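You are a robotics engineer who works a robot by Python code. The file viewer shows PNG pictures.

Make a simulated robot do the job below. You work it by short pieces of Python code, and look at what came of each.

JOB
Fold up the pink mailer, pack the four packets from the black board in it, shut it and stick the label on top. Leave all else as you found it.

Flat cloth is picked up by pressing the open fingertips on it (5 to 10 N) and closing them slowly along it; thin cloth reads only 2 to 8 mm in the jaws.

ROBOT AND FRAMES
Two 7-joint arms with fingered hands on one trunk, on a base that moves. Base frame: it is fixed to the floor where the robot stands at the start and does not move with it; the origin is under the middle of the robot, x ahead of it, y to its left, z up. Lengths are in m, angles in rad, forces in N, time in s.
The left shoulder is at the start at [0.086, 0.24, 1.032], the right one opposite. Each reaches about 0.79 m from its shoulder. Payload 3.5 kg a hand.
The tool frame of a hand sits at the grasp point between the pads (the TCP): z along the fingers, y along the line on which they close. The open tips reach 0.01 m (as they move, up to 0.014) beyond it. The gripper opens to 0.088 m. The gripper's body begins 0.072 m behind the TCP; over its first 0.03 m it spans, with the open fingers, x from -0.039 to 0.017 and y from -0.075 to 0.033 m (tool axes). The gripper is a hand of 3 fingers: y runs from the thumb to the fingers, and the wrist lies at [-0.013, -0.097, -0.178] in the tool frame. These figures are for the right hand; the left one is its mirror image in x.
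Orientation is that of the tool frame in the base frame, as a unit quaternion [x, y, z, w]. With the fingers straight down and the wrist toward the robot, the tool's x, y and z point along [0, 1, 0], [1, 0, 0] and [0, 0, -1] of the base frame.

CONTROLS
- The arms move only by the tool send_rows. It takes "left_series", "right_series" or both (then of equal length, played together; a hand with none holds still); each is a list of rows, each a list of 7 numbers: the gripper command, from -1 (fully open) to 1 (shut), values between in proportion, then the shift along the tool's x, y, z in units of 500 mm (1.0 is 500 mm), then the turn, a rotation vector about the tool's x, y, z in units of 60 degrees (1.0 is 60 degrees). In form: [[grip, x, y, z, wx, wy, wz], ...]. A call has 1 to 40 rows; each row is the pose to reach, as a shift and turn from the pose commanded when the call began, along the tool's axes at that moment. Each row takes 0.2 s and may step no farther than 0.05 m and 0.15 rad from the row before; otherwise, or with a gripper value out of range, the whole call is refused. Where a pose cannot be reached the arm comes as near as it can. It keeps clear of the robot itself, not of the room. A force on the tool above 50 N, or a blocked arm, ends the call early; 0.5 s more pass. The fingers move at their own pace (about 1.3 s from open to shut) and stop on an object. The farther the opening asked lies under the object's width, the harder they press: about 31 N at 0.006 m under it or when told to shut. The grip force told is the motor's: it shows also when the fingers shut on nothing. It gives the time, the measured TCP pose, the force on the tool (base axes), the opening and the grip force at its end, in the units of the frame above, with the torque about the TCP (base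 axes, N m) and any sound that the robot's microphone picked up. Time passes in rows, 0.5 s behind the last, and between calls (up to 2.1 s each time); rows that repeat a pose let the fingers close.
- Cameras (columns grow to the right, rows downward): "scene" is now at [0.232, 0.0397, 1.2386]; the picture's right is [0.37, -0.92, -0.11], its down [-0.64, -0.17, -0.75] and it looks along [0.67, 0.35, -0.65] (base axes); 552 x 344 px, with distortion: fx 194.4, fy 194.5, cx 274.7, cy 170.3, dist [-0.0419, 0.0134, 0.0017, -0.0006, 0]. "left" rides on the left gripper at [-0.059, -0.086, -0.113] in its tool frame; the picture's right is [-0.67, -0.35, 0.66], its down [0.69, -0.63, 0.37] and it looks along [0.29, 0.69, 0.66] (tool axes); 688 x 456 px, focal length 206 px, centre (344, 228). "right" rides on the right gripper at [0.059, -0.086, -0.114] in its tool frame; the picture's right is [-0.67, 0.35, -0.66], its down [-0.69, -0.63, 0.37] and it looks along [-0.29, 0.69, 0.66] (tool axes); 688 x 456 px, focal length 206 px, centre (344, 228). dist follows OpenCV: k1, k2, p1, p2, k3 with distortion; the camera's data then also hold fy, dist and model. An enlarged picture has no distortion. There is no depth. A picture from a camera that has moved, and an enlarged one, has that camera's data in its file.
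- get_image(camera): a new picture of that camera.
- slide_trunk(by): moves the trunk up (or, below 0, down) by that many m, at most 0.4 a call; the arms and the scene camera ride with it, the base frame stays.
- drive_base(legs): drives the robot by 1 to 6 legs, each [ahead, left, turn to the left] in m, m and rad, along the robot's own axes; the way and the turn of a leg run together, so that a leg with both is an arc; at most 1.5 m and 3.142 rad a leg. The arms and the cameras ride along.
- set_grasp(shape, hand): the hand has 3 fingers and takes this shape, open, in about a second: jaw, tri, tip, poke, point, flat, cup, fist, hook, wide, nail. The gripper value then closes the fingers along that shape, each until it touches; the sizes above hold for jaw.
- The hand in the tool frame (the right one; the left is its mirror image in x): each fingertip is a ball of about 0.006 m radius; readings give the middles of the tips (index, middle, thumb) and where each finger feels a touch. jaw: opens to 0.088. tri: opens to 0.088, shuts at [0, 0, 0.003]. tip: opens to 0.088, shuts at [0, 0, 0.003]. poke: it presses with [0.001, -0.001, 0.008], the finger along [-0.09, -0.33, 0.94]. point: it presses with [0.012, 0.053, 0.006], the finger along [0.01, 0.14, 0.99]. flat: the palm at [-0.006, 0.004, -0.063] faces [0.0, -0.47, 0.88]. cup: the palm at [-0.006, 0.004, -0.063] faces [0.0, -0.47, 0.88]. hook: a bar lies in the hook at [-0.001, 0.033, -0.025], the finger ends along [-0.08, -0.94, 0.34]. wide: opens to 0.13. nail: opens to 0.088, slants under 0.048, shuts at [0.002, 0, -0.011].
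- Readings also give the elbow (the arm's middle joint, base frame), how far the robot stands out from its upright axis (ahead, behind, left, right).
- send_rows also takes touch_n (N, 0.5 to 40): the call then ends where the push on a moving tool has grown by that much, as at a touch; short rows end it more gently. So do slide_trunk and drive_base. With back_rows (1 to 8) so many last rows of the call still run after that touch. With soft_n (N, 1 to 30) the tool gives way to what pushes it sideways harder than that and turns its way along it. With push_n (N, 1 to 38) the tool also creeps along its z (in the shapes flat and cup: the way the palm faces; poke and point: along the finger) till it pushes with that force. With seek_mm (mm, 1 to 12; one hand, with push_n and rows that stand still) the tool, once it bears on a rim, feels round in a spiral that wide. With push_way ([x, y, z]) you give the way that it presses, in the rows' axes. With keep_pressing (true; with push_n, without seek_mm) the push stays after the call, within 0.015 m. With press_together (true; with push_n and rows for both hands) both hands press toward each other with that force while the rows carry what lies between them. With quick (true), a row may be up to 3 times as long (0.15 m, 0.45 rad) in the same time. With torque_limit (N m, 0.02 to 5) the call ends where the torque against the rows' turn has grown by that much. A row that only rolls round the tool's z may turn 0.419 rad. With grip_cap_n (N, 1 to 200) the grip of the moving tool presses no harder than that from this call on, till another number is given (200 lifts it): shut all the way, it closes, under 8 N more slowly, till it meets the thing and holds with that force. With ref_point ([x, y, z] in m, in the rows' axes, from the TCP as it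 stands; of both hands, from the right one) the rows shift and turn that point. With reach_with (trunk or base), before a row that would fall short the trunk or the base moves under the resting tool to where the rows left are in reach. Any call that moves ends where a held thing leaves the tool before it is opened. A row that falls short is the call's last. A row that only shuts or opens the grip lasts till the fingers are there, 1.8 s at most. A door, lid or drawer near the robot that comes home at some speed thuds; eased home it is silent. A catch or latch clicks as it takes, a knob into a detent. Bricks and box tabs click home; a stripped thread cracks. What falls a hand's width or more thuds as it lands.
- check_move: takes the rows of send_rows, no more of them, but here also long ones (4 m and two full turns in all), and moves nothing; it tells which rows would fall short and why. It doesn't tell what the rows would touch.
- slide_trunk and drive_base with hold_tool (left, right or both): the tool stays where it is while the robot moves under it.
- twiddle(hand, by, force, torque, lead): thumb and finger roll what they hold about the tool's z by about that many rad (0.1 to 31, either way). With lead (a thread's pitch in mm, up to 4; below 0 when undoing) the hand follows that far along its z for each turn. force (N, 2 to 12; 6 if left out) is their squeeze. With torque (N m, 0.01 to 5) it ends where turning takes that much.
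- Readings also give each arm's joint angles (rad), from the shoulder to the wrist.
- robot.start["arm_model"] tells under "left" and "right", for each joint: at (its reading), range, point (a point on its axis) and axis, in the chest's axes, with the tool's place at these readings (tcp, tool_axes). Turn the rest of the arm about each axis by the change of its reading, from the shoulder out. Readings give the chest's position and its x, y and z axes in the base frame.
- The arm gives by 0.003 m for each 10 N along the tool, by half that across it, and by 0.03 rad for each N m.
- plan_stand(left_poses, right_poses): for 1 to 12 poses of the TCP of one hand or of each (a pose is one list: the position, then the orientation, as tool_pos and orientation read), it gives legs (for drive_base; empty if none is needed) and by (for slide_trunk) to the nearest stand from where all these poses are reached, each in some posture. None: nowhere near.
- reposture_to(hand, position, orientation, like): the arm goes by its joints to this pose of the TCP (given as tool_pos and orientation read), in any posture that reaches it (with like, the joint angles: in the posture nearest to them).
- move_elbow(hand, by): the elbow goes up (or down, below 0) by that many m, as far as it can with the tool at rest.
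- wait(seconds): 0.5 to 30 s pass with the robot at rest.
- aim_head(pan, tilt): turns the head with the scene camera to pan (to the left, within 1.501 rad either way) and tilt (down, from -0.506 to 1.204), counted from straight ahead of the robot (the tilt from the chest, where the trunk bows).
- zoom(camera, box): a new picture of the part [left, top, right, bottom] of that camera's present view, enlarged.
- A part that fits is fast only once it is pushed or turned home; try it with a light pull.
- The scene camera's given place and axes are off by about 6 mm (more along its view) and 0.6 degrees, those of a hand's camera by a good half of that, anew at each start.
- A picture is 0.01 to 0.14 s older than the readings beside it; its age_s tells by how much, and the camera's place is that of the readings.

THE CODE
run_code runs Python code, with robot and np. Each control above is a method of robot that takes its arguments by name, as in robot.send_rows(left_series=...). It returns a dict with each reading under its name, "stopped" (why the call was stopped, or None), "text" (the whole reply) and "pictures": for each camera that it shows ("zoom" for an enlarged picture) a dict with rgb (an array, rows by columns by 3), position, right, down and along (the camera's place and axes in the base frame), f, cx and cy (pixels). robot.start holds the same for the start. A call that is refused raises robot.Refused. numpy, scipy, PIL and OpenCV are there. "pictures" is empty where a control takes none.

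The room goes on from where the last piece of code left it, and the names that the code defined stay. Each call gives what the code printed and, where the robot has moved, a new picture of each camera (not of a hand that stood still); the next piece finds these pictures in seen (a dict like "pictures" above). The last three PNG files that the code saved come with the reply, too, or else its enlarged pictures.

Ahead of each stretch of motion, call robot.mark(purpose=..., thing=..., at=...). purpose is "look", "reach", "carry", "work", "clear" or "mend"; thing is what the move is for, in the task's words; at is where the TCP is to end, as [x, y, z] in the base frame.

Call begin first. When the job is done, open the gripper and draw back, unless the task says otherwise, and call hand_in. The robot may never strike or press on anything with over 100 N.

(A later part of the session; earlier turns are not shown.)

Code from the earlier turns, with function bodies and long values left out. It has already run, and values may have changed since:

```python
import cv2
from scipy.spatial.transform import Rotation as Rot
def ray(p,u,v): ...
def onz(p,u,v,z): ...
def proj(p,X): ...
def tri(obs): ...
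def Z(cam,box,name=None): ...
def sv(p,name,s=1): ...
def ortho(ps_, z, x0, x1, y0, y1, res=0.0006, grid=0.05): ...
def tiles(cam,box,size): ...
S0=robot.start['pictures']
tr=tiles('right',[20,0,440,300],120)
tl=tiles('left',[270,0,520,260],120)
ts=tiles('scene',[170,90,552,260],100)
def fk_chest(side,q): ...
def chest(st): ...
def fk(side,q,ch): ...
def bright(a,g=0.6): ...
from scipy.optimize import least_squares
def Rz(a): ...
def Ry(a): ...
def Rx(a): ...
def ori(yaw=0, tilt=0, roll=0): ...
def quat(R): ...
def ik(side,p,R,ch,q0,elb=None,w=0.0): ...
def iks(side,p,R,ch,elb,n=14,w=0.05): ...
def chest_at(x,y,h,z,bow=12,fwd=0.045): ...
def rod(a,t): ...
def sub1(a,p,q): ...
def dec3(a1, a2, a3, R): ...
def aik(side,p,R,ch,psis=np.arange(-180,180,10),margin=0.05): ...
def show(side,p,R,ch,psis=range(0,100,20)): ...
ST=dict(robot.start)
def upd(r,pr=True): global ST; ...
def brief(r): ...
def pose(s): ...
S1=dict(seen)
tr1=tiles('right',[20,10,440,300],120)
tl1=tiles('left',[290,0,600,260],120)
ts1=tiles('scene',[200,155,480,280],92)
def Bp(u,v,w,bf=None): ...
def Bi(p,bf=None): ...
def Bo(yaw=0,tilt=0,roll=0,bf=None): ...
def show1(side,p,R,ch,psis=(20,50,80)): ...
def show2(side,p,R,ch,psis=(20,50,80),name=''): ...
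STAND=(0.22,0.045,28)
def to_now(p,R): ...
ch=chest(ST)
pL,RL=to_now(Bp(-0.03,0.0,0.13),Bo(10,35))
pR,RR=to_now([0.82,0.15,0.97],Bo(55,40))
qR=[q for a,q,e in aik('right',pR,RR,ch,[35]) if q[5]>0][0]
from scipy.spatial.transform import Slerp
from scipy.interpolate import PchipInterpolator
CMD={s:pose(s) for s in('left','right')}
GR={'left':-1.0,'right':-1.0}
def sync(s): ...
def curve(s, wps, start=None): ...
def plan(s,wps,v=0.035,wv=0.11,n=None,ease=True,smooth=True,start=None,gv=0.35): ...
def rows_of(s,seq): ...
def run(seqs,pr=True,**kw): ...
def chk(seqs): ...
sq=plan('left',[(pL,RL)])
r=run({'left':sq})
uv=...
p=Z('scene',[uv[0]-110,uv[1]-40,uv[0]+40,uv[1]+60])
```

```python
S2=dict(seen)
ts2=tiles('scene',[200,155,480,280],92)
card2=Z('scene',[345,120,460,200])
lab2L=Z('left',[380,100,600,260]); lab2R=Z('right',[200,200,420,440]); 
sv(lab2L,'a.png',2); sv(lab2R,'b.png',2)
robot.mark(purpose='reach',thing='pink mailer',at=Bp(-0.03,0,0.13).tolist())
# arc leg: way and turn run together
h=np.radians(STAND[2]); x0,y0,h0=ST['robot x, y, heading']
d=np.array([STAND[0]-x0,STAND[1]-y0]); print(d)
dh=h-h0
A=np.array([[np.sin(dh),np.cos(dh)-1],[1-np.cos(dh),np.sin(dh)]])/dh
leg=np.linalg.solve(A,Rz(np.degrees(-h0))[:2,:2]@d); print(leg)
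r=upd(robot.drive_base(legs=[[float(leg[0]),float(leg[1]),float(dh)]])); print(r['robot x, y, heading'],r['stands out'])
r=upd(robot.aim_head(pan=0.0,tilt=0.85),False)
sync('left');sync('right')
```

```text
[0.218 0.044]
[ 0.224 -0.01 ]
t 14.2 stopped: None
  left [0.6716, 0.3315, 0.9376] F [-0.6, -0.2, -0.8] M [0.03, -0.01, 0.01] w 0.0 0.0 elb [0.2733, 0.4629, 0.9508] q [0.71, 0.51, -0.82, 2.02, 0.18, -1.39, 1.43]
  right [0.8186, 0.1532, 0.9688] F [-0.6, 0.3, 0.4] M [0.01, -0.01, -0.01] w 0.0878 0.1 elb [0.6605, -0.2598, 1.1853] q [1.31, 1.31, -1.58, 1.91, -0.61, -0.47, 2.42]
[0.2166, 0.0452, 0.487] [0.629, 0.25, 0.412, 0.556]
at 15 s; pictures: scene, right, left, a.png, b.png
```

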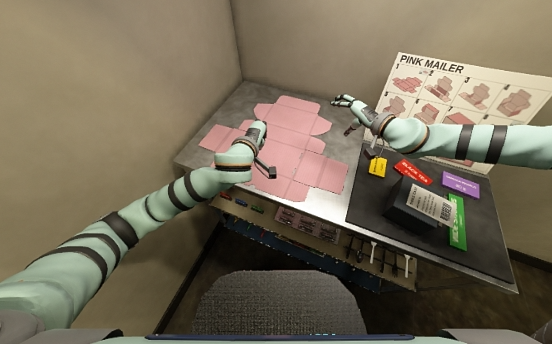

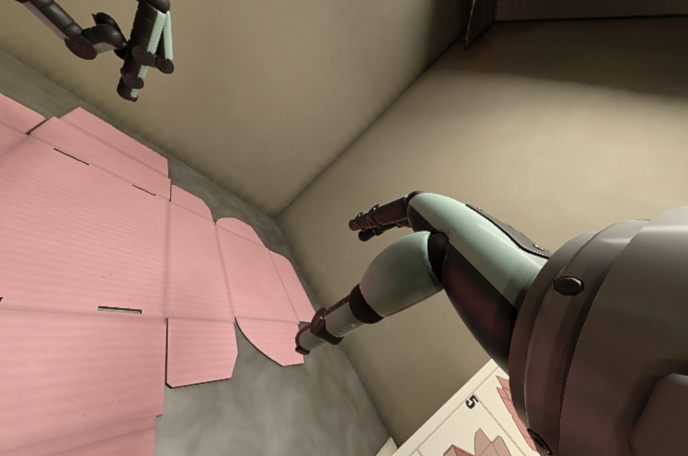

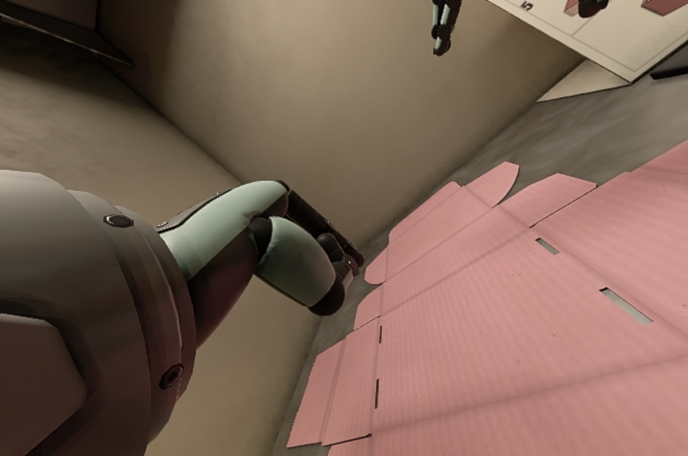

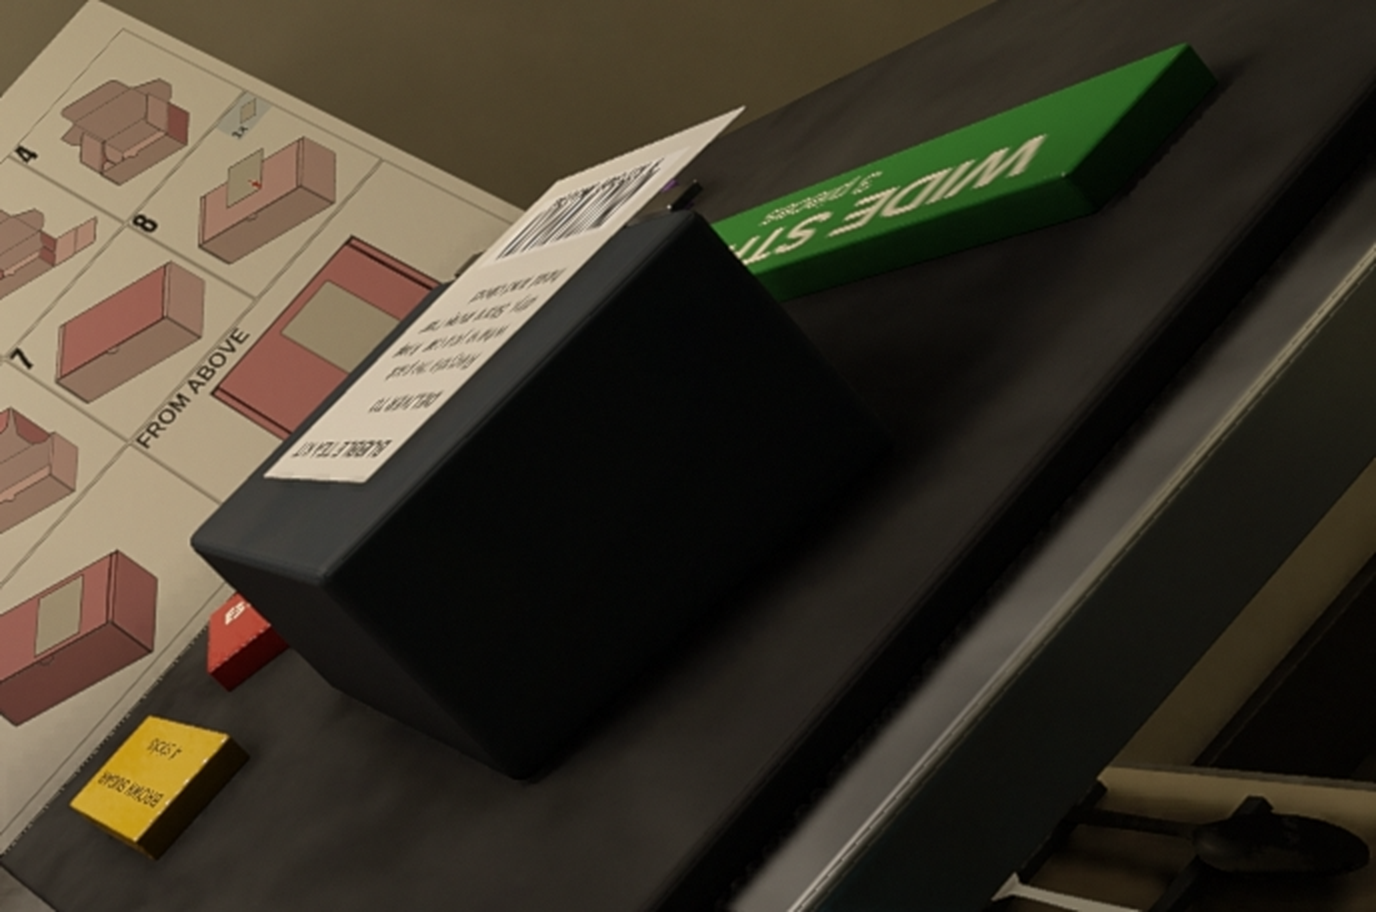

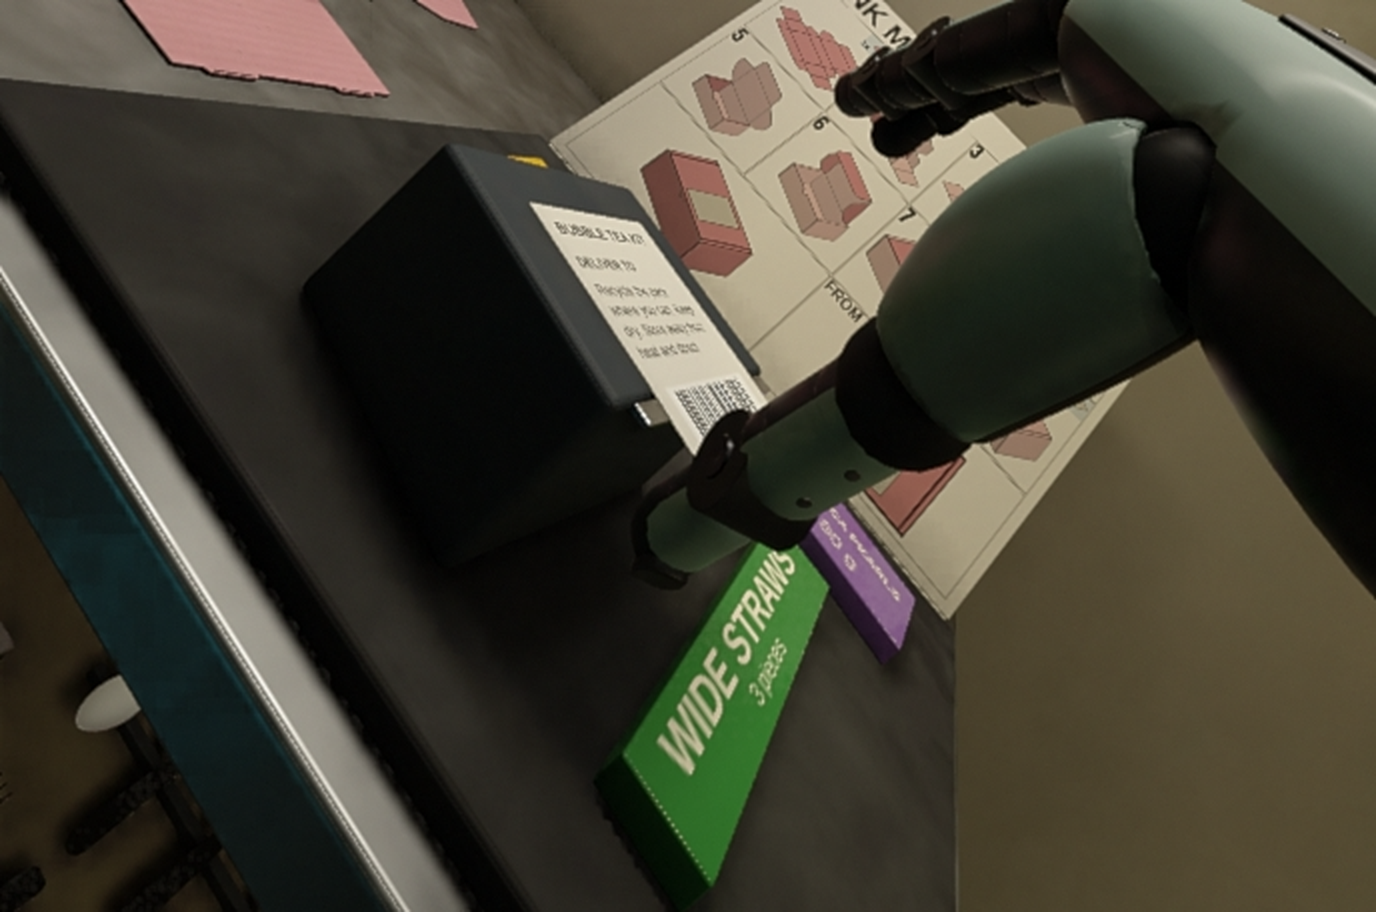

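```python
S3=dict(seen)
tr3=tiles('right',[0,90,330,456],130); tl3=tiles('left',[280,130,688,456],130); ts3=tiles('scene',[190,85,480,260],92)
def pink(a):
    a=a.astype(np.float32)+4; return np.clip(((a[...,0]-a[...,1])/(a[...,0]+a[...,1])-0.09)/0.08,0,1)*np.clip((a[...,0]-60)/50,0,1)
RES=0.0005
def O(ps_): return ortho(ps_,0.808,0.5,1.15,-0.05,0.7,RES,0)
views=[('right',S0['right'],tr),('left',S0['left'],tl),('scene',S0['scene'],ts),('right',S1['right'],tr1),('left',S1['left'],tl1),('scene',S1['scene'],ts1),('scene',S2['scene'],ts2),
 ('left',S2['left'],[]),('right',S2['right'],[]),('right',S3['right'],tr3),('left',S3['left'],tl3),('scene',S3['scene'],ts3)]
Os=[O([b]+t) for c,b,t in views]
ref=pink(Os[3])
feat={'sLF':(440,812),'sLB':(429,693),'sRF':(790,780),'sRB':(779,660),'inLF':(170,883),'inLB':(152,675),'inRF':(1069,799),'inRB':(1050,591),
'notch':(631,965),'eLF':(343,975),'eRF':(916,923),'eLB':(305,552),'eRB':(877,498),'dL':(293,352),'dR':(853,299),'tL':(407,180),'tR':(708,154),'lL':(403,292),'lR':(733,261),'gapR':(915,826),'gapRB':(885,592)}
obs=[]
for vi,((c,b,t),o) in enumerate(zip(views,Os)):
    m=pink(o);n=0
    for k,(cc,rr) in feat.items():
        cc=int(round(cc*1.2));rr=int(round(rr*1.2));h=36;s=50
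        T=ref[rr-h:rr+h,cc-h:cc+h];I=m[rr-h-s:rr+h+s,cc-h-s:cc+h+s]
        res=cv2.matchTemplate(I,T,cv2.TM_CCOEFF_NORMED);_,mx,_,(a,b_)=cv2.minMaxLoc(res)
        if mx>0.9 and 0<a<2*s and 0<b_<2*s:
            da=(res[b_,a-1]-res[b_,a+1])/2/(res[b_,a-1]-2*mx+res[b_,a+1]);db=(res[b_-1,a]-res[b_+1,a])/2/(res[b_-1,a]-2*mx+res[b_+1,a])
            X=np.array([1.15-(rr+b_+db-s)*RES,0.7-(cc+a+da-s)*RES,0.808])
            obs.append((vi,k,X));n+=1
    print(vi,c,n)
keys=list(feat)
def corr(p,x):
    q=dict(p);R=np.array([p['right'],p['down'],p['along']]).T
    R2=R@Rot.from_rotvec(x[3:6]).as_matrix();q['position']=np.array(p['position'])+R@x[:3]
    q['right'],q['down'],q['along']=R2.T;return q
ci={'right':0,'left':1,'scene':2}
UV=[proj(views[vi][1],X)[0] for vi,k,X in obs]
def resid(x,full=False):
    cams=x[:18].reshape(3,6);z=x[18];P=x[19:19+2*len(keys)].reshape(-1,2);pv=x[19+2*len(keys):].reshape(-1,6)
    ps_=[corr(corr(b,cams[ci[c]]),pv[i]) for i,(c,b,t) in enumerate(views)]
    r=np.array([(proj(ps_[vi],[*P[keys.index(k)],z])[0]-uv) for (vi,k,X),uv in zip(obs,UV)])
    if full: return r
    sg=np.array([[.003]*3+[.006]*3]*2+[[.005]*3+[.01]*3])
    return np.r_[r.ravel()/0.2,(cams/sg).ravel(),(pv/np.array([.0008]*3+[.0012]*3)).ravel()]
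x0=np.r_[np.zeros(18),0.808,np.array([[1.15-feat[k][1]*.0006,0.7-feat[k][0]*.0006] for k in keys]).ravel(),np.zeros(6*len(views))]
sol=least_squares(resid,x0,loss='soft_l1',x_scale=0.001,max_nfev=30)
print(sol.x[:18].reshape(3,6)*1000,sol.x[18]); r_=resid(sol.x,True); print(np.median(np.abs(r_)),np.abs(r_).max())
print((sol.x[19+2*len(keys):].reshape(-1,6)*1000).round(1))
CAL={c:sol.x[:18].reshape(3,6)[i] for c,i in ci.items()}
```

```text
0 right 19
1 left 17
2 scene 13
3 right 21
4 left 18
5 scene 19
6 scene 19
7 left 8
8 right 14
9 right 14
10 left 15
11 scene 18
[[-1.578 -3.098  1.14  -0.731 -1.447 -2.386]
 [-2.205  5.36   2.427 -1.655 -3.84  -5.537]
 [-1.787  2.494 -1.406 -7.707 -8.843  4.672]] 0.8011908183550985
0.05931458110683252 14.919024274923444
[[ -0.4   0.6   0.9  -0.1  -0.2  -1. ]
 [ -0.4   0.1  -0.5   0.6  -0.6  -0.1]
 [  0.1   0.6  -0.   -0.4   0.4   0.1]
 [ -0.2  -0.7  -0.1   0.7   0.8   1.4]
 [  1.2   0.3  -0.3   0.1   1.2   1.2]
 [ -0.3  -0.1  -0.7   0.6  -0.3  -0.2]
 [ -0.   -0.1   0.   -0.3   0.    0.2]
 [ -1.3  -0.    0.8  -0.3   0.5 -10.9]
 [  6.2  -0.9   0.1  -5.8  -3.2  -3.5]
 [ -0.4   0.6  -0.7   0.8   0.7   1.4]
 [  0.3  -0.2   0.3  -0.4  -1.5   0.3]
 [  0.2  -0.3   0.6   0.   -0.2  -0. ]]
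at 15 s; pictures: 207_zoom.png, 208_zoom.png, 209_zoom.png
```

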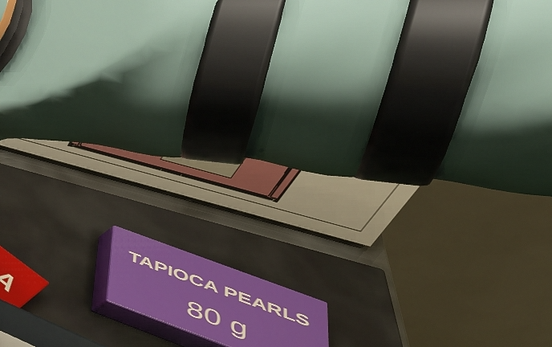

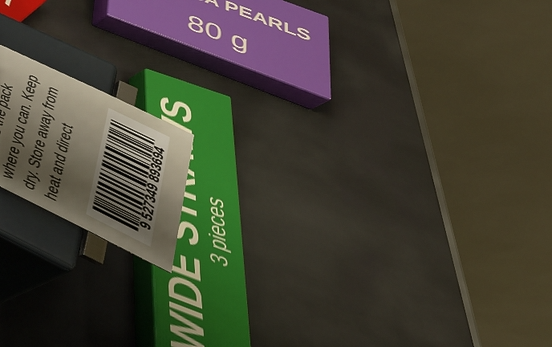

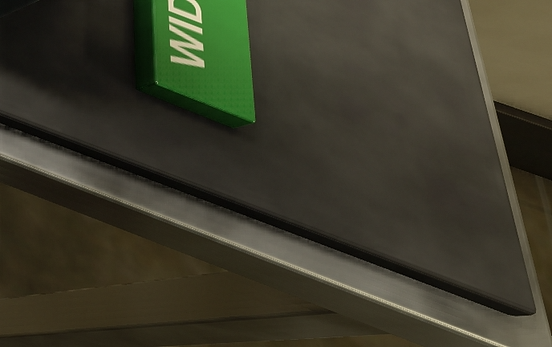

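```python
TIP={'left':np.array([-0.0016,0.0005,0.0028]),'right':np.array([0.0016,0.0005,0.0028])}
def tcp_for(tip_world,R,tip_tool): return np.array(tip_world)-R@np.array(tip_tool)
RLh=Bo(10,24)
t0=Bp(-0.022,0.0,0.0); 
robot.mark(purpose='reach',thing='pink mailer',at=[t0[0],t0[1],0.812])
r=run({'left':plan('left',[(tcp_for([t0[0],t0[1],0.826],RLh,TIP['left']),RLh)])})
r=run({'left':plan('left',[(tcp_for([t0[0],t0[1],0.800],RLh,TIP['left']),RLh)],v=0.003,ease=False)},touch_n=3)
p_,R_=pose('left'); print(p_+np.array(r['left_fingertips'])@R_.T)
```

```text
t 16.8 stopped: None
  left [0.6822, 0.3317, 0.8281] F [-0.5, 0.8, -0.5] M [0.02, -0.02, 0.01] w 0.0 0.0 elb [0.2732, 0.4481, 0.9445] q [0.7, 0.46, -0.91, 1.73, 0.18, -1.21, 1.41]
  right [0.8187, 0.1531, 0.9687] F [-0.1, -1.2, 0.1] M [-0.05, -0.01, -0.02] w 0.0878 0.0 elb [0.6599, -0.2629, 1.1783] q [1.31, 1.31, -1.58, 1.91, -0.61, -0.47, 2.42]
  | left joints allow a turn about the tool's z of: [4.014, -1.047]
t 19.0 stopped: stopped in row 9 (left hand): the force on the tool changed by as much as was asked; the commanded pose now lies on the row's line, as far along as the tool got
  left [0.6828, 0.3323, 0.8108] F [0.2, 0.8, 0.4] M [-0.01, -0.03, 0.01] w 0.0 0.1 elb [0.2699, 0.4449, 0.9404] q [0.69, 0.45, -0.94, 1.69, 0.13, -1.16, 1.43]
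  right [0.8189, 0.1532, 0.9685] F [-0.2, -0.4, -0.5] M [0.01, 0.0, -0.01] w 0.0878 0.3 elb [0.66, -0.2639, 1.1799] q [1.31, 1.31, -1.58, 1.91, -0.61, -0.47, 2.42]
  | left_touch: [[-0.0018, -0.0011, 0.0069], -, -]
  | left joints allow a turn about the tool's z of: [4.189, -1.047]
  | stopped in row 9 (left hand): the force on the tool changed by as much as was asked; the commanded pose now lies on the row's line, as far along as the tool got
[[0.685 0.331 0.808]
 [0.664 0.335 0.845]
 [0.668 0.324 0.84 ]]
at 19 s; pictures: scene, left
```

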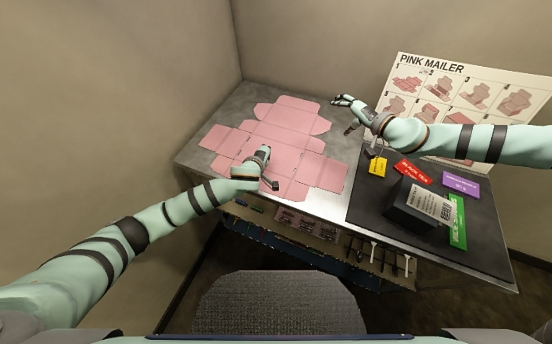

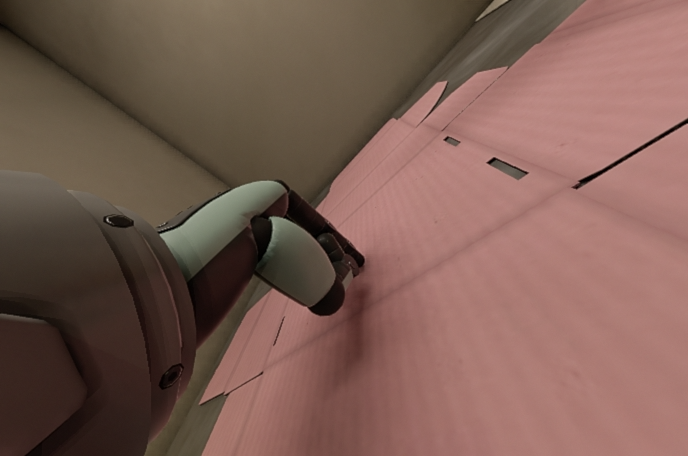

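```python
good=[i for i,o in enumerate(obs) if o[0] not in(7,8) and np.abs(r_[i]).max()<0.6]
obs=[obs[i] for i in good];UV=[UV[i] for i in good]
def resid2(x): return np.r_[resid(x),(x[18]-0.8027)/0.0003]
sol=least_squares(resid2,sol.x,loss='soft_l1',x_scale=0.001,max_nfev=30)
print(sol.x[:18].reshape(3,6)*1000,sol.x[18]); r_=resid(sol.x,True); print(np.median(np.abs(r_)),np.abs(r_).max())
CAL={c:sol.x[:18].reshape(3,6)[i] for c,i in ci.items()}
def cal(p,c):
    # mount correction, for a full or an enlarged picture (same optical axes)
    return corr(p,CAL[c])
print(tr1[0]['along'],S1['right']['along'],tr1[0]['cx'],tr1[0]['f'])
P=sol.x[19:19+2*len(keys)].reshape(-1,2); PD=dict(zip(keys,P))
c=(PD['sLF']+PD['sLB']+PD['sRF']+PD['sRB'])/4; d=(PD['inLF']+PD['inLB']-PD['inRF']-PD['inRB'])
BF={'c':np.array([c[0],c[1],0.800]),'yaw':float(np.degrees(np.arctan2(-d[0],d[1])))}; print(BF)
def orthoB(ps_,w,u0,u1,v0,v1,res=0.0004,bf=None,grid=0.02):
    bf=bf or BF
    if isinstance(ps_,dict): ps_=[ps_]
    M=Rz(bf['yaw']).T;qs=[]
    for p in ps_:
        q=dict(p);q['position']=M@(np.array(p['position'])-bf['c'])
        for k in('right','down','along'): q[k]=M@np.array(p[k])
        qs.append(q)
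    return ortho(qs,w,u0,u1,v0,v1,res,grid)
sv(orthoB([cal(p,'right') for p in [S1['right']]+tr1],0.003,-0.18,0.38,-0.3,0.3,0.0005),'a.png')
sv(orthoB([cal(p,'right') for p in [S3['right']]+tr3],0.003,-0.02,0.38,-0.3,0.1,0.00033333),'b.png')
sv(orthoB([cal(p,'left') for p in [S3['left']]+tl3],0.003,-0.16,0.16,-0.3,0.1,0.00033333),'c.png')
```

```text
[[-1.068 -2.408  0.551  0.059  0.617 -0.615]
 [-1.661  3.677  1.72  -0.773 -5.022 -4.603]
 [-2.445  3.165 -2.01  -5.762 -6.763  5.089]] 0.802736461028037
0.02652384047438261 0.20665574894997008
[ 0.695 -0.287 -0.66 ] [ 0.695 -0.287 -0.66 ] 1857.6 1181.7
{'c': array([0.715, 0.34 , 0.8  ]), 'yaw': 5.346881565082422}
at 19 s; pictures: a.png, b.png, c.png
```

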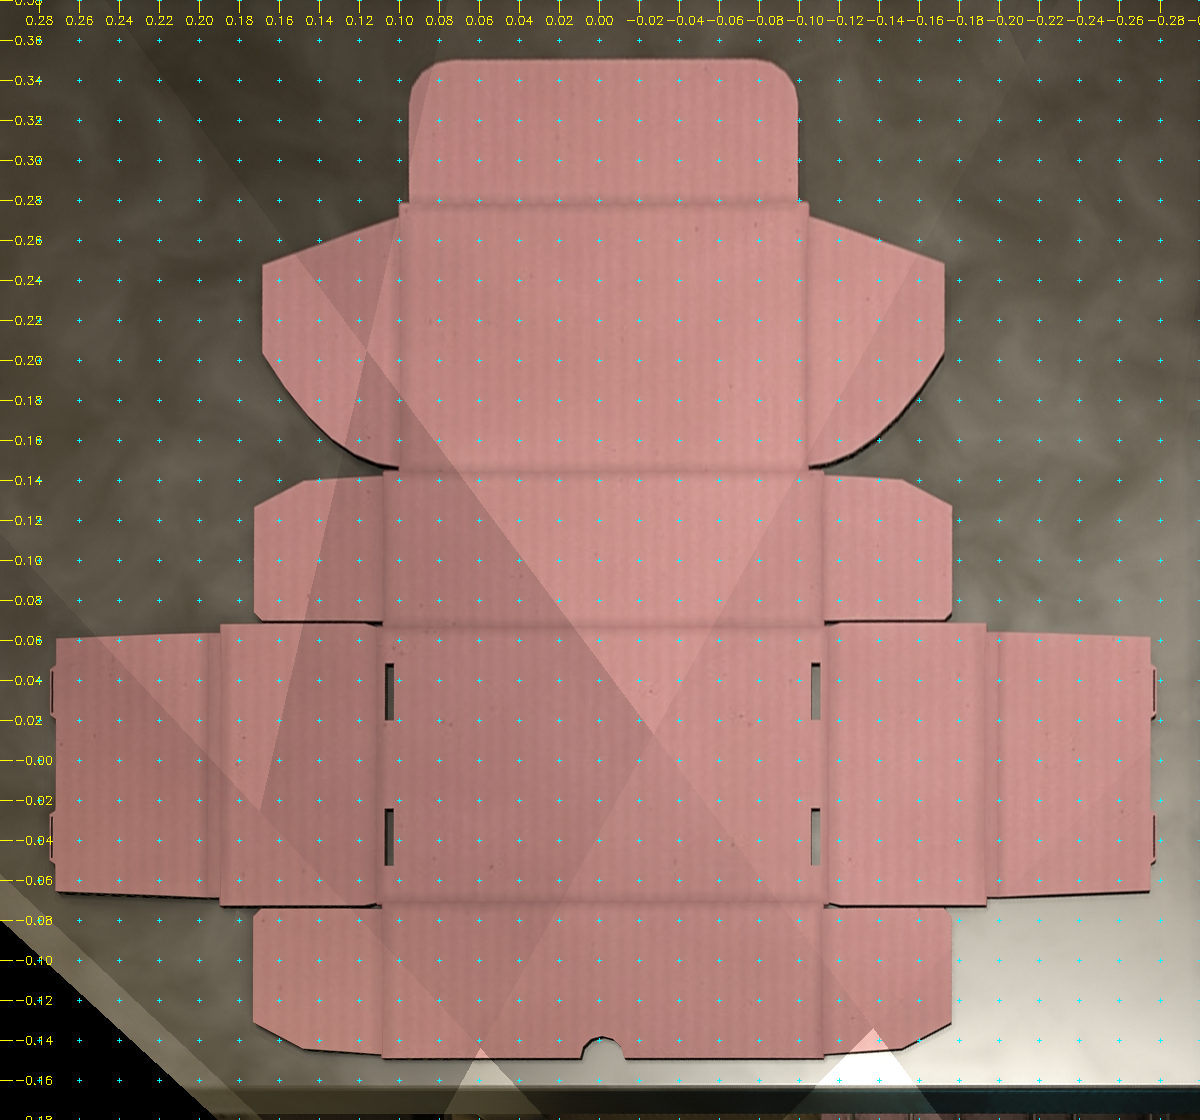

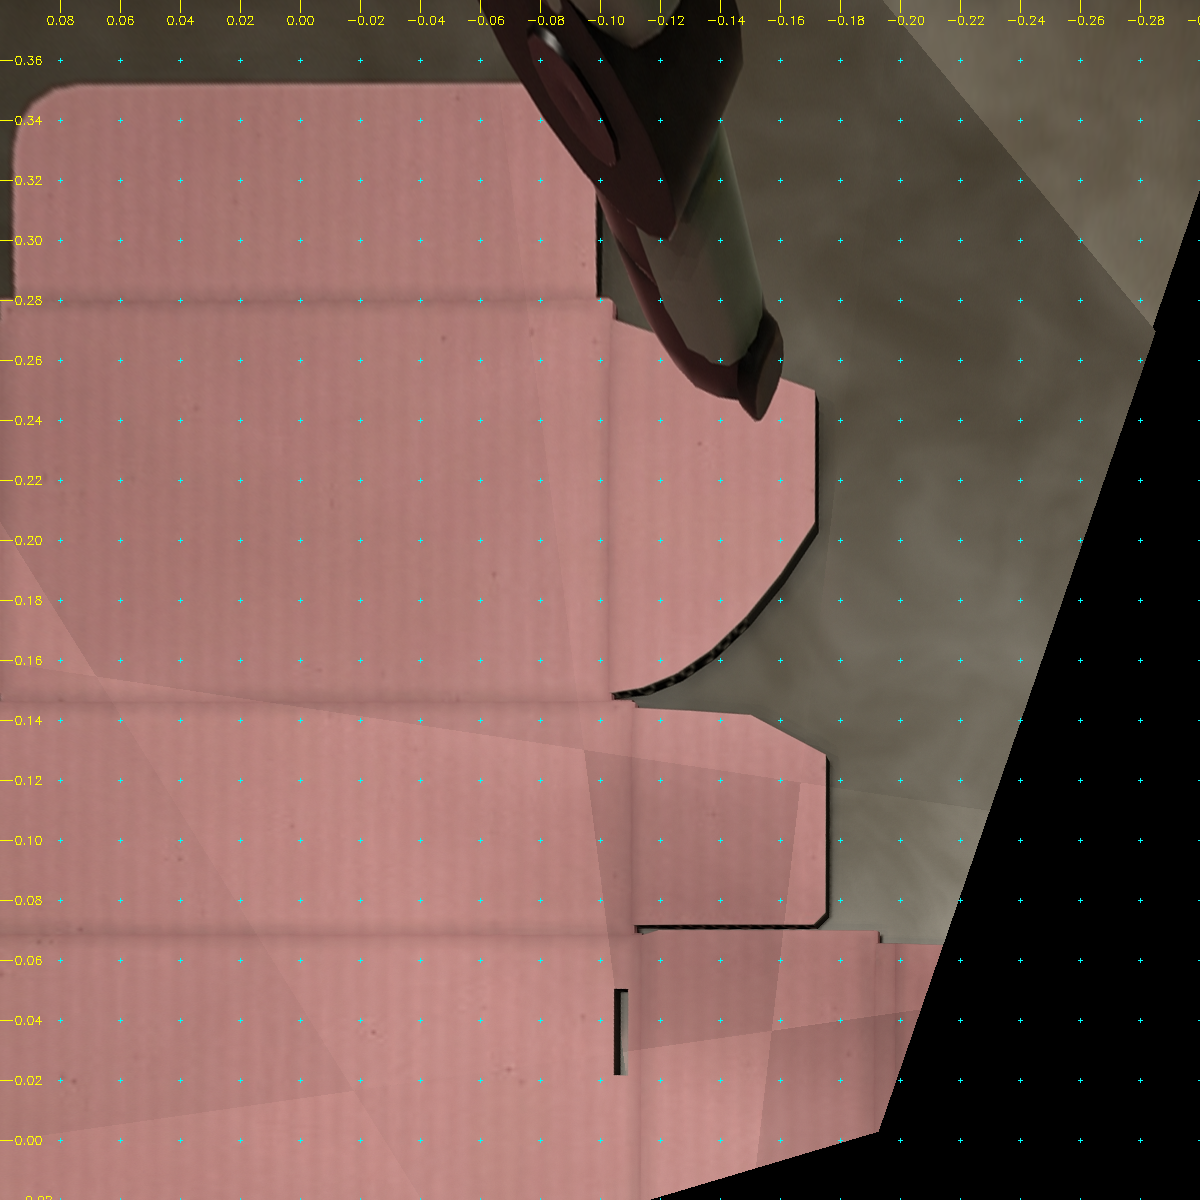

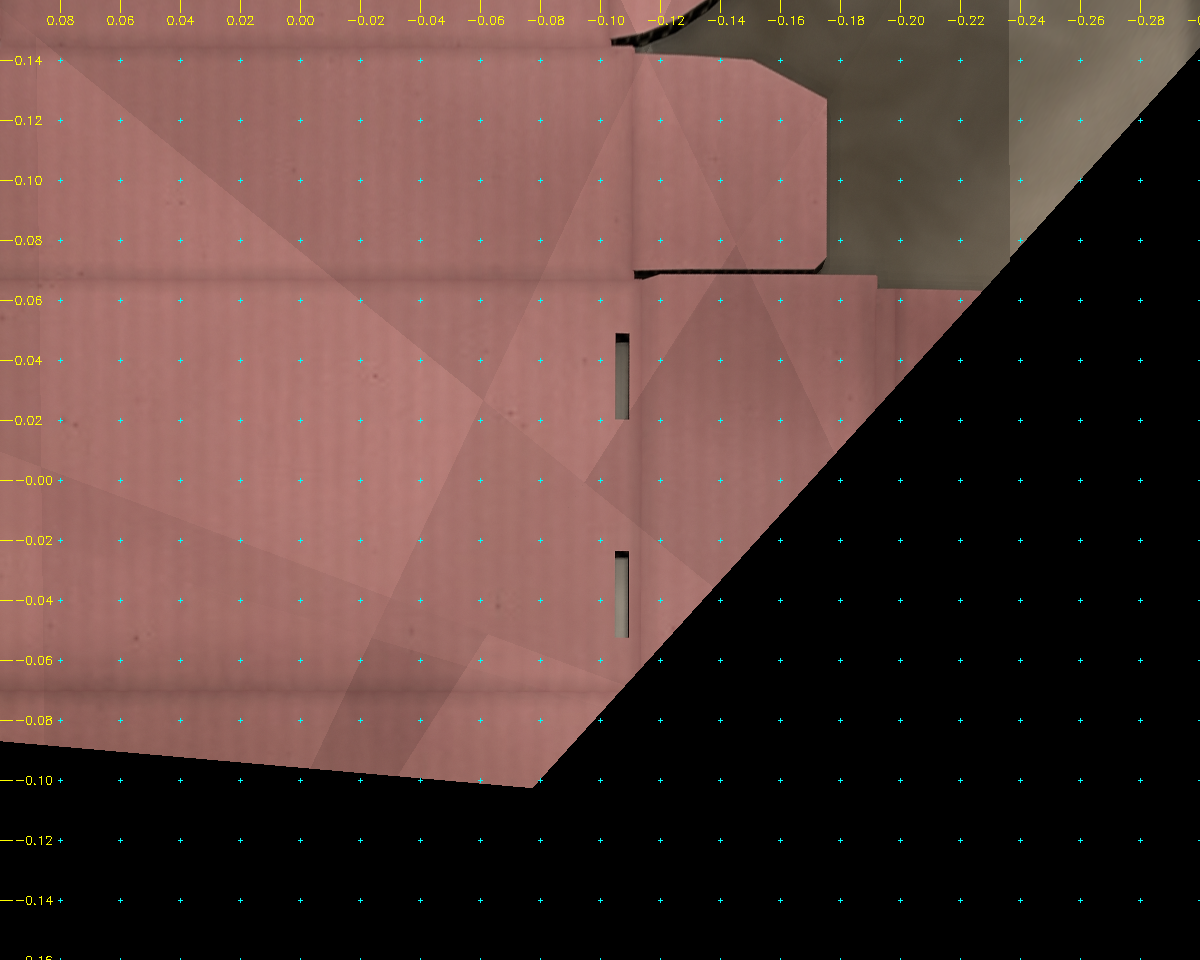

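```python
BF['c']=Bp(-0.0015,-0.002,0); BF0=dict(BF)
def down(s): return (CMD[s][1].T@np.array([0,0,-1.])).tolist()
p_,R_=CMD['left']; goal=p_+Rz(BF['yaw'])@np.array([-0.115,0,0])
robot.mark(purpose='work',thing='pink mailer',at=goal.tolist())
sq=[(p_,R_,-1)]*3+plan('left',[(goal,R_)],v=0.014)
r=run({'left':sq},push_n=5,push_way=down('left'))
print(r['left_fingertips'])
def snap(cam,box=None,size=None):
    b=robot.get_image(camera=cam)['pictures'][cam]
    return [cal(p,cam) for p in [b]+(tiles(cam,box,size) if box else [])]
BF={'c':Bp(-0.115,0,0),'yaw':BF['yaw']}
sc=snap('scene',[170,90,370,230],100)
sv(orthoB(sc,0.003,-0.18,0.38,-0.3,0.3,0.0005),'a.png')
```

```text
t 22.1 stopped: None
  left [0.5694, 0.3208, 0.809] F [0.2, -0.5, 7.1] M [0.01, -0.05, 0.0] w 0.0 0.0 elb [0.171, 0.4522, 0.9182] q [0.39, 0.6, -0.92, 2.08, 0.02, -1.29, 1.45]
  right [0.8184, 0.153, 0.9688] F [0.4, 0.0, -1.4] M [-0.01, 0.02, 0.03] w 0.0878 0.2 elb [0.6628, -0.2626, 1.1813] q [1.31, 1.31, -1.58, 1.9, -0.61, -0.47, 2.42]
  | left_touch: [[-0.0028, 0.0025, 0.0073], -, -]
  | left joints allow a turn about the tool's z of: [3.665, -1.047]
[[-0.002, -0.0003, 0.0024], [0.0078, -0.0027, -0.0381], [-0.0047, -0.003, -0.0331]]
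at 22 s; pictures: scene, left, a.png
```

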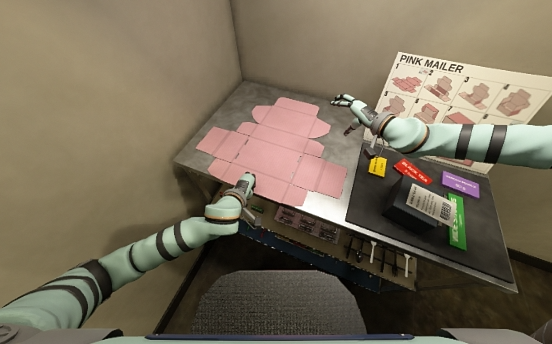

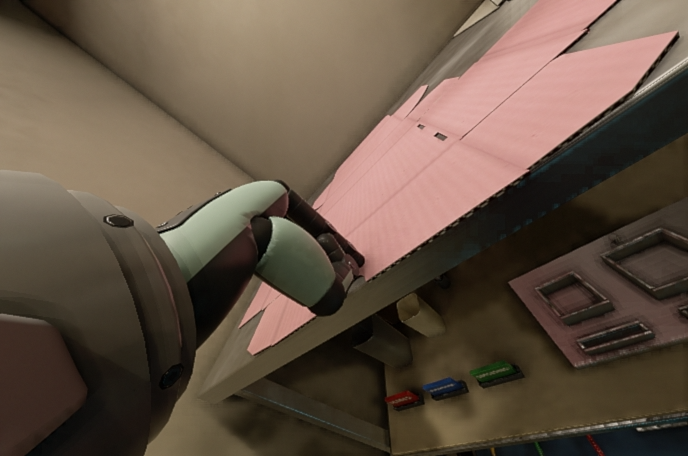

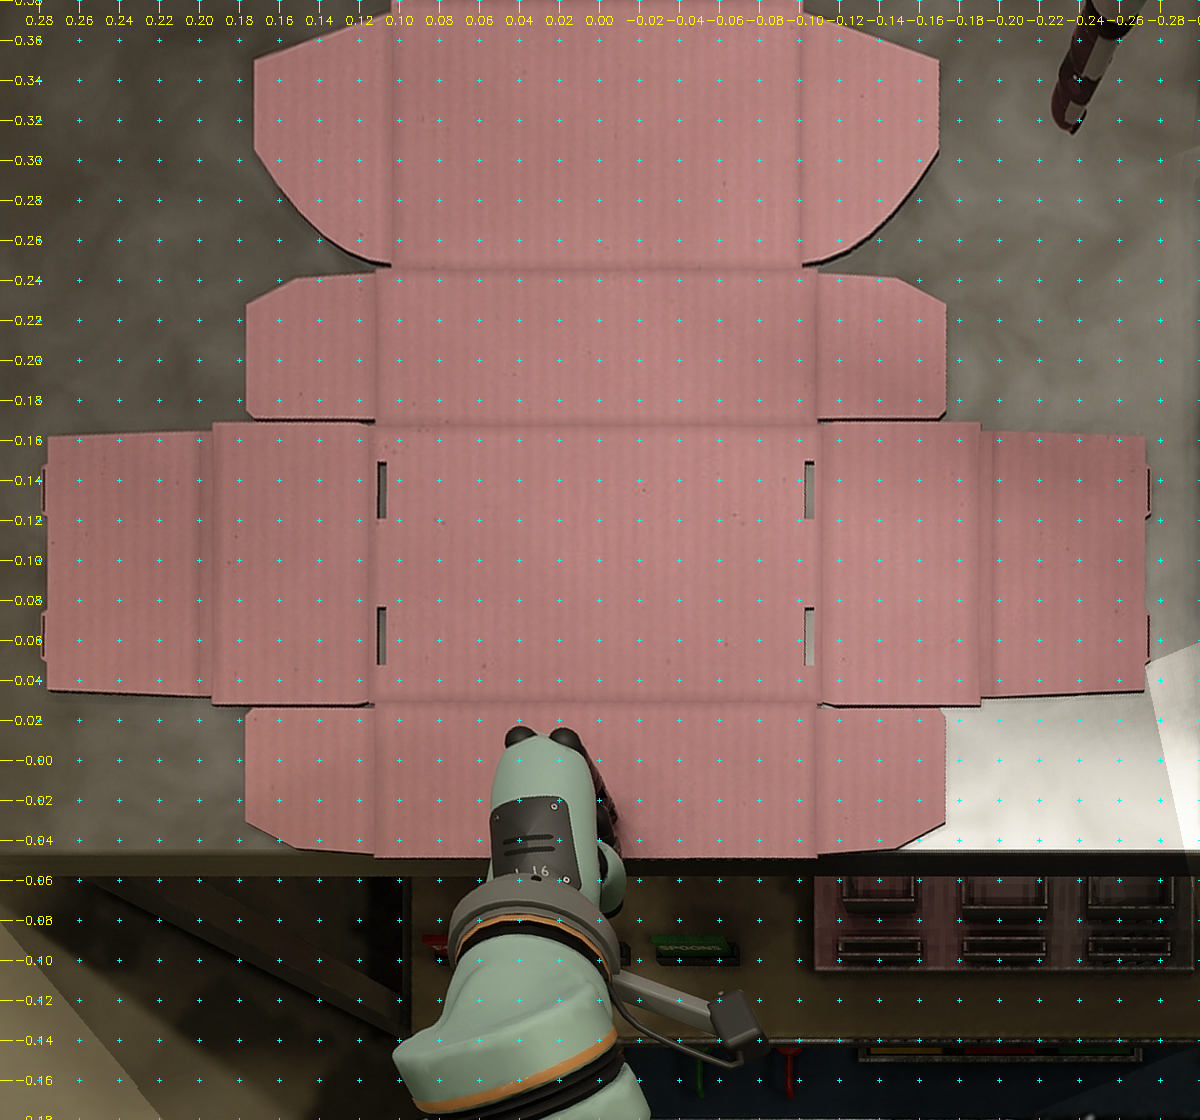

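```python
BF={'c':Bp(0.0995,0.0018,0),'yaw':BF['yaw']}
def orthoF(ps_,o,A,w,a0,a1,b0,b1,res=0.0002,grid=0.01):
    # plane in frame (o, A): image up = A[:,0], left = A[:,1], at height w along A[:,2]
    qs=[]
    for p in ps_:
        q=dict(p);q['position']=A.T@(np.array(p['position'])-o)
        for k in('right','down','along'): q[k]=A.T@np.array(p[k])
        qs.append(q)
    return ortho(qs,w,a0,a1,b0,b1,res,grid)
def handview(side,cam,ps_,x=0.0):
    o,R=pose(side); A=np.c_[-R[:,2],-R[:,1],R[:,0]]  # up=-z, left=-y
    return bright(orthoF(ps_,o,A,x,-0.02,0.14,-0.08,0.11,0.00017),0.7)
def around(cam,X,rad,size):
    b=robot.get_image(camera=cam)['pictures'][cam];uv=proj(b,X)[0]
    return [cal(p,cam) for p in [b]+tiles(cam,[max(0,uv[0]-rad),max(0,uv[1]-rad),uv[0]+rad-size*0.3,uv[1]+rad-size*0.2],size)]
hr=snap('right',[280,170,560,370],130)
sv(handview('right','right',hr),'a.png')
hl=snap('left',[150,160,400,330],130)
sv(handview('left','left',hl),'b.png')
hs=around('scene',pose('right')[0],45,92)
sv(handview('right','scene',hs),'c.png')
```

```text
at 22 s; pictures: a.png, b.png, c.png
```

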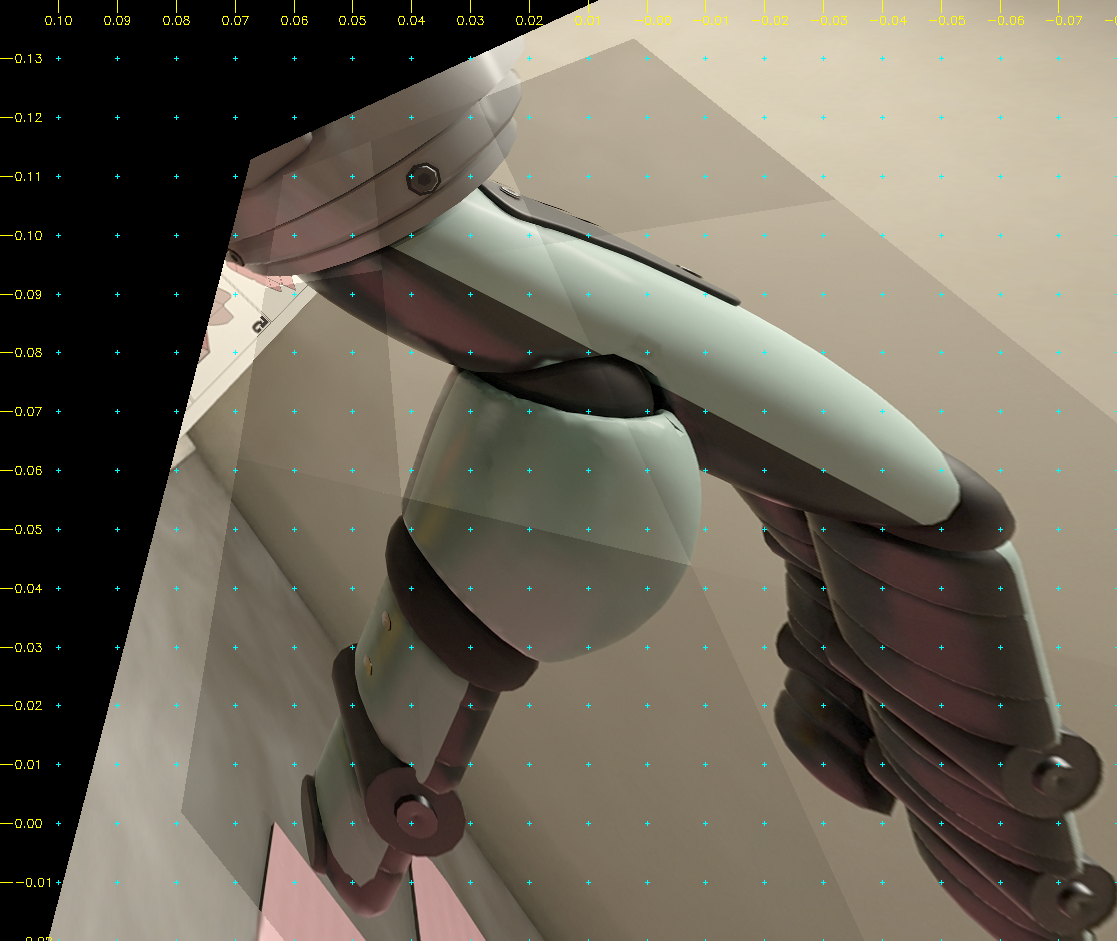

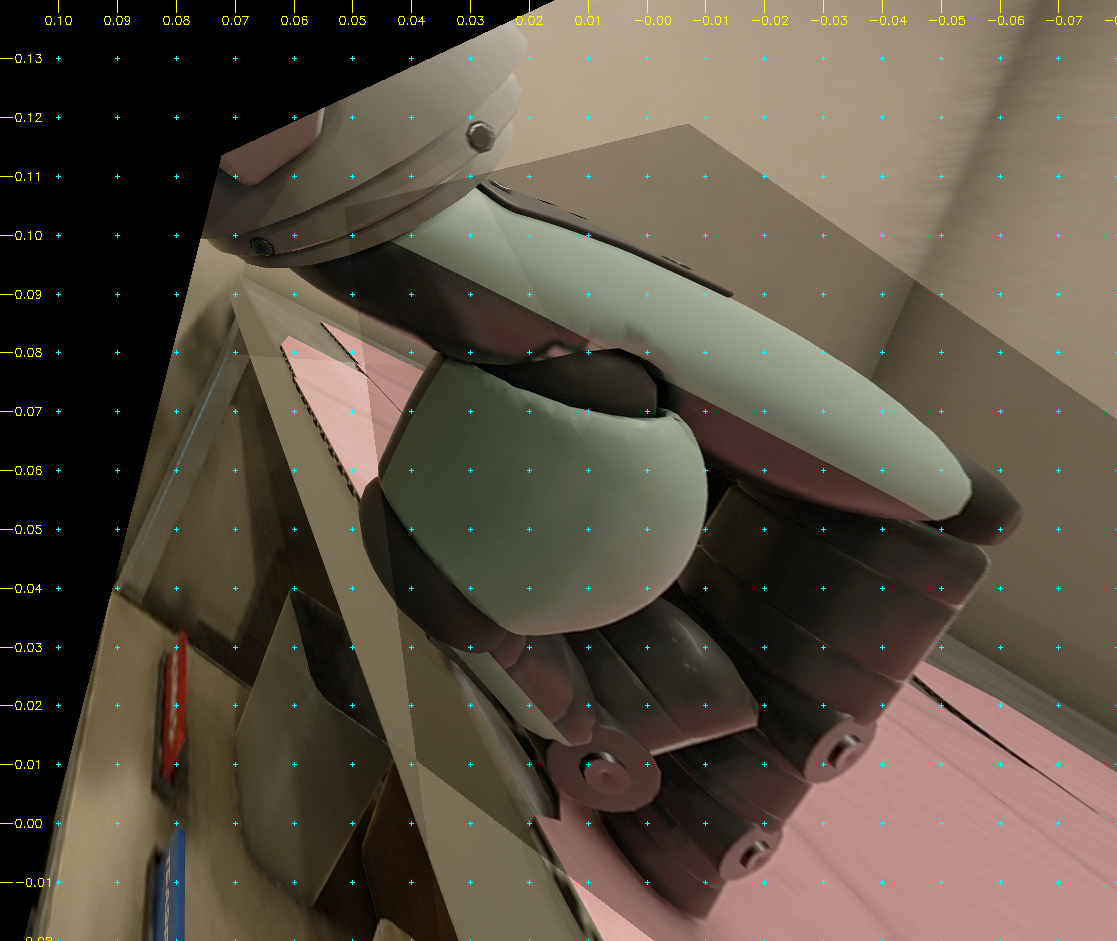

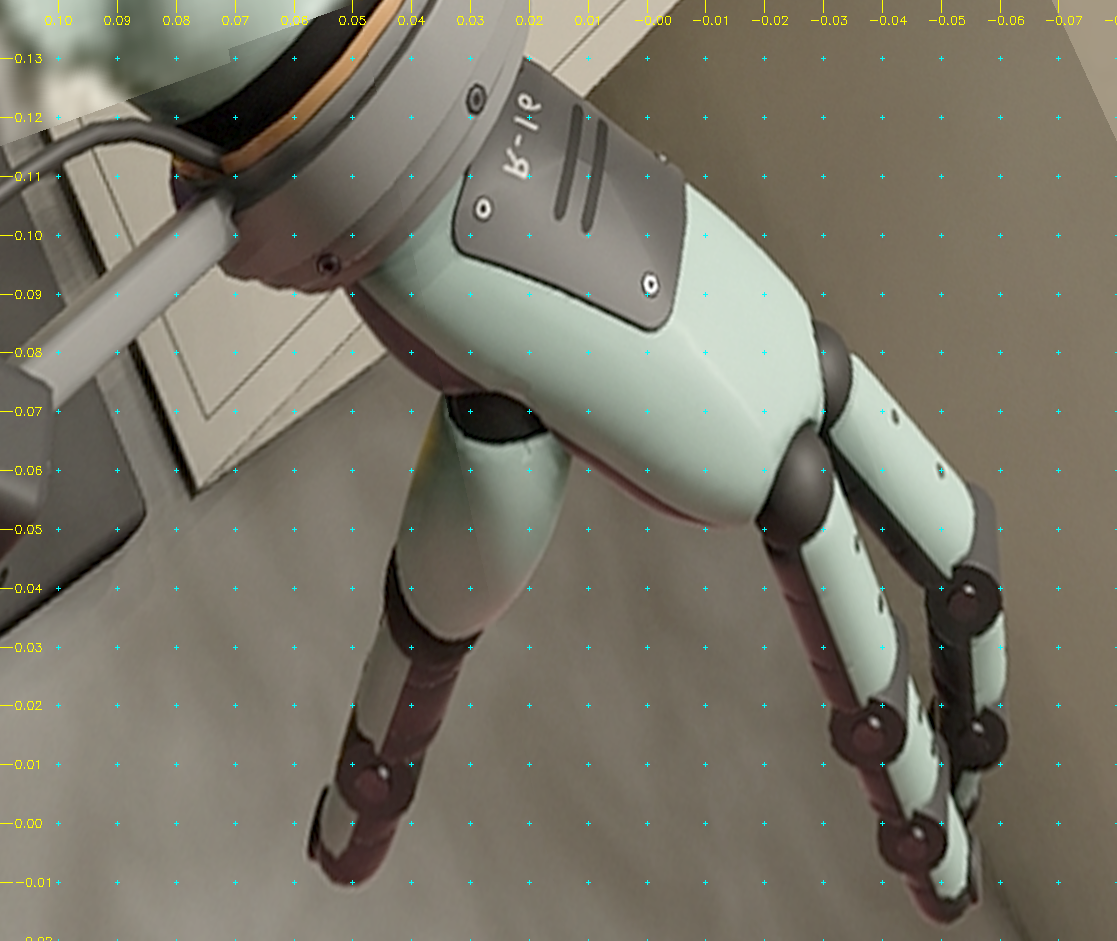

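```python
sync('left'); p_,R_=CMD['left']
Rj=Bo(5,0); tgt=Bp(0.02,0,0.003+0.009)
robot.mark(purpose='mend',thing='pink mailer',at=tgt.tolist())
run({'left':plan('left',[(p_+[0.01,0,0.03],Bo(8,14)),(tgt+[0,0,0.035],Rj)])},False)
upd(robot.set_grasp(shape='jaw',hand='left'),False); GR['left']=-1
run({'left':plan('left',[(tgt+[0,0,0.006],Rj)],v=0.015,ease=False)},False)
r=run({'left':plan('left',[(tgt-[0,0,0.006],Rj)],v=0.003,ease=False)},touch_n=2.5); print(r['left_fingertips'])
```

```text
t 27.2 stopped: stopped in row 3 (left hand): the force on the tool changed by as much as was asked; the commanded pose now lies on the row's line, as far along as the tool got
  left [0.7187, 0.3393, 0.8132] F [1.0, 0.7, 0.6] M [-0.02, 0.0, 0.03] w 0.0877 0.0 elb [0.346, 0.4259, 0.9798] q [0.92, 0.33, -0.78, 1.35, 0.81, -1.36, 1.02]
  right [0.8189, 0.153, 0.9685] F [0.0, -0.2, 1.0] M [0.02, 0.04, 0.03] w 0.0878 0.0 elb [0.657, -0.2582, 1.1791] q [1.31, 1.31, -1.58, 1.91, -0.61, -0.47, 2.42]
  | left joints allow a turn about the tool's z of: [1.396, -1.571]
  | stopped in row 3 (left hand): the force on the tool changed by as much as was asked; the commanded pose now lies on the row's line, as far along as the tool got
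[[-0.0051, 0.0491, 0.0026], [0.0094, 0.0497, 0.0035], [-0.0003, -0.0501, 0.0014]]
at 27 s; pictures: scene, left
```

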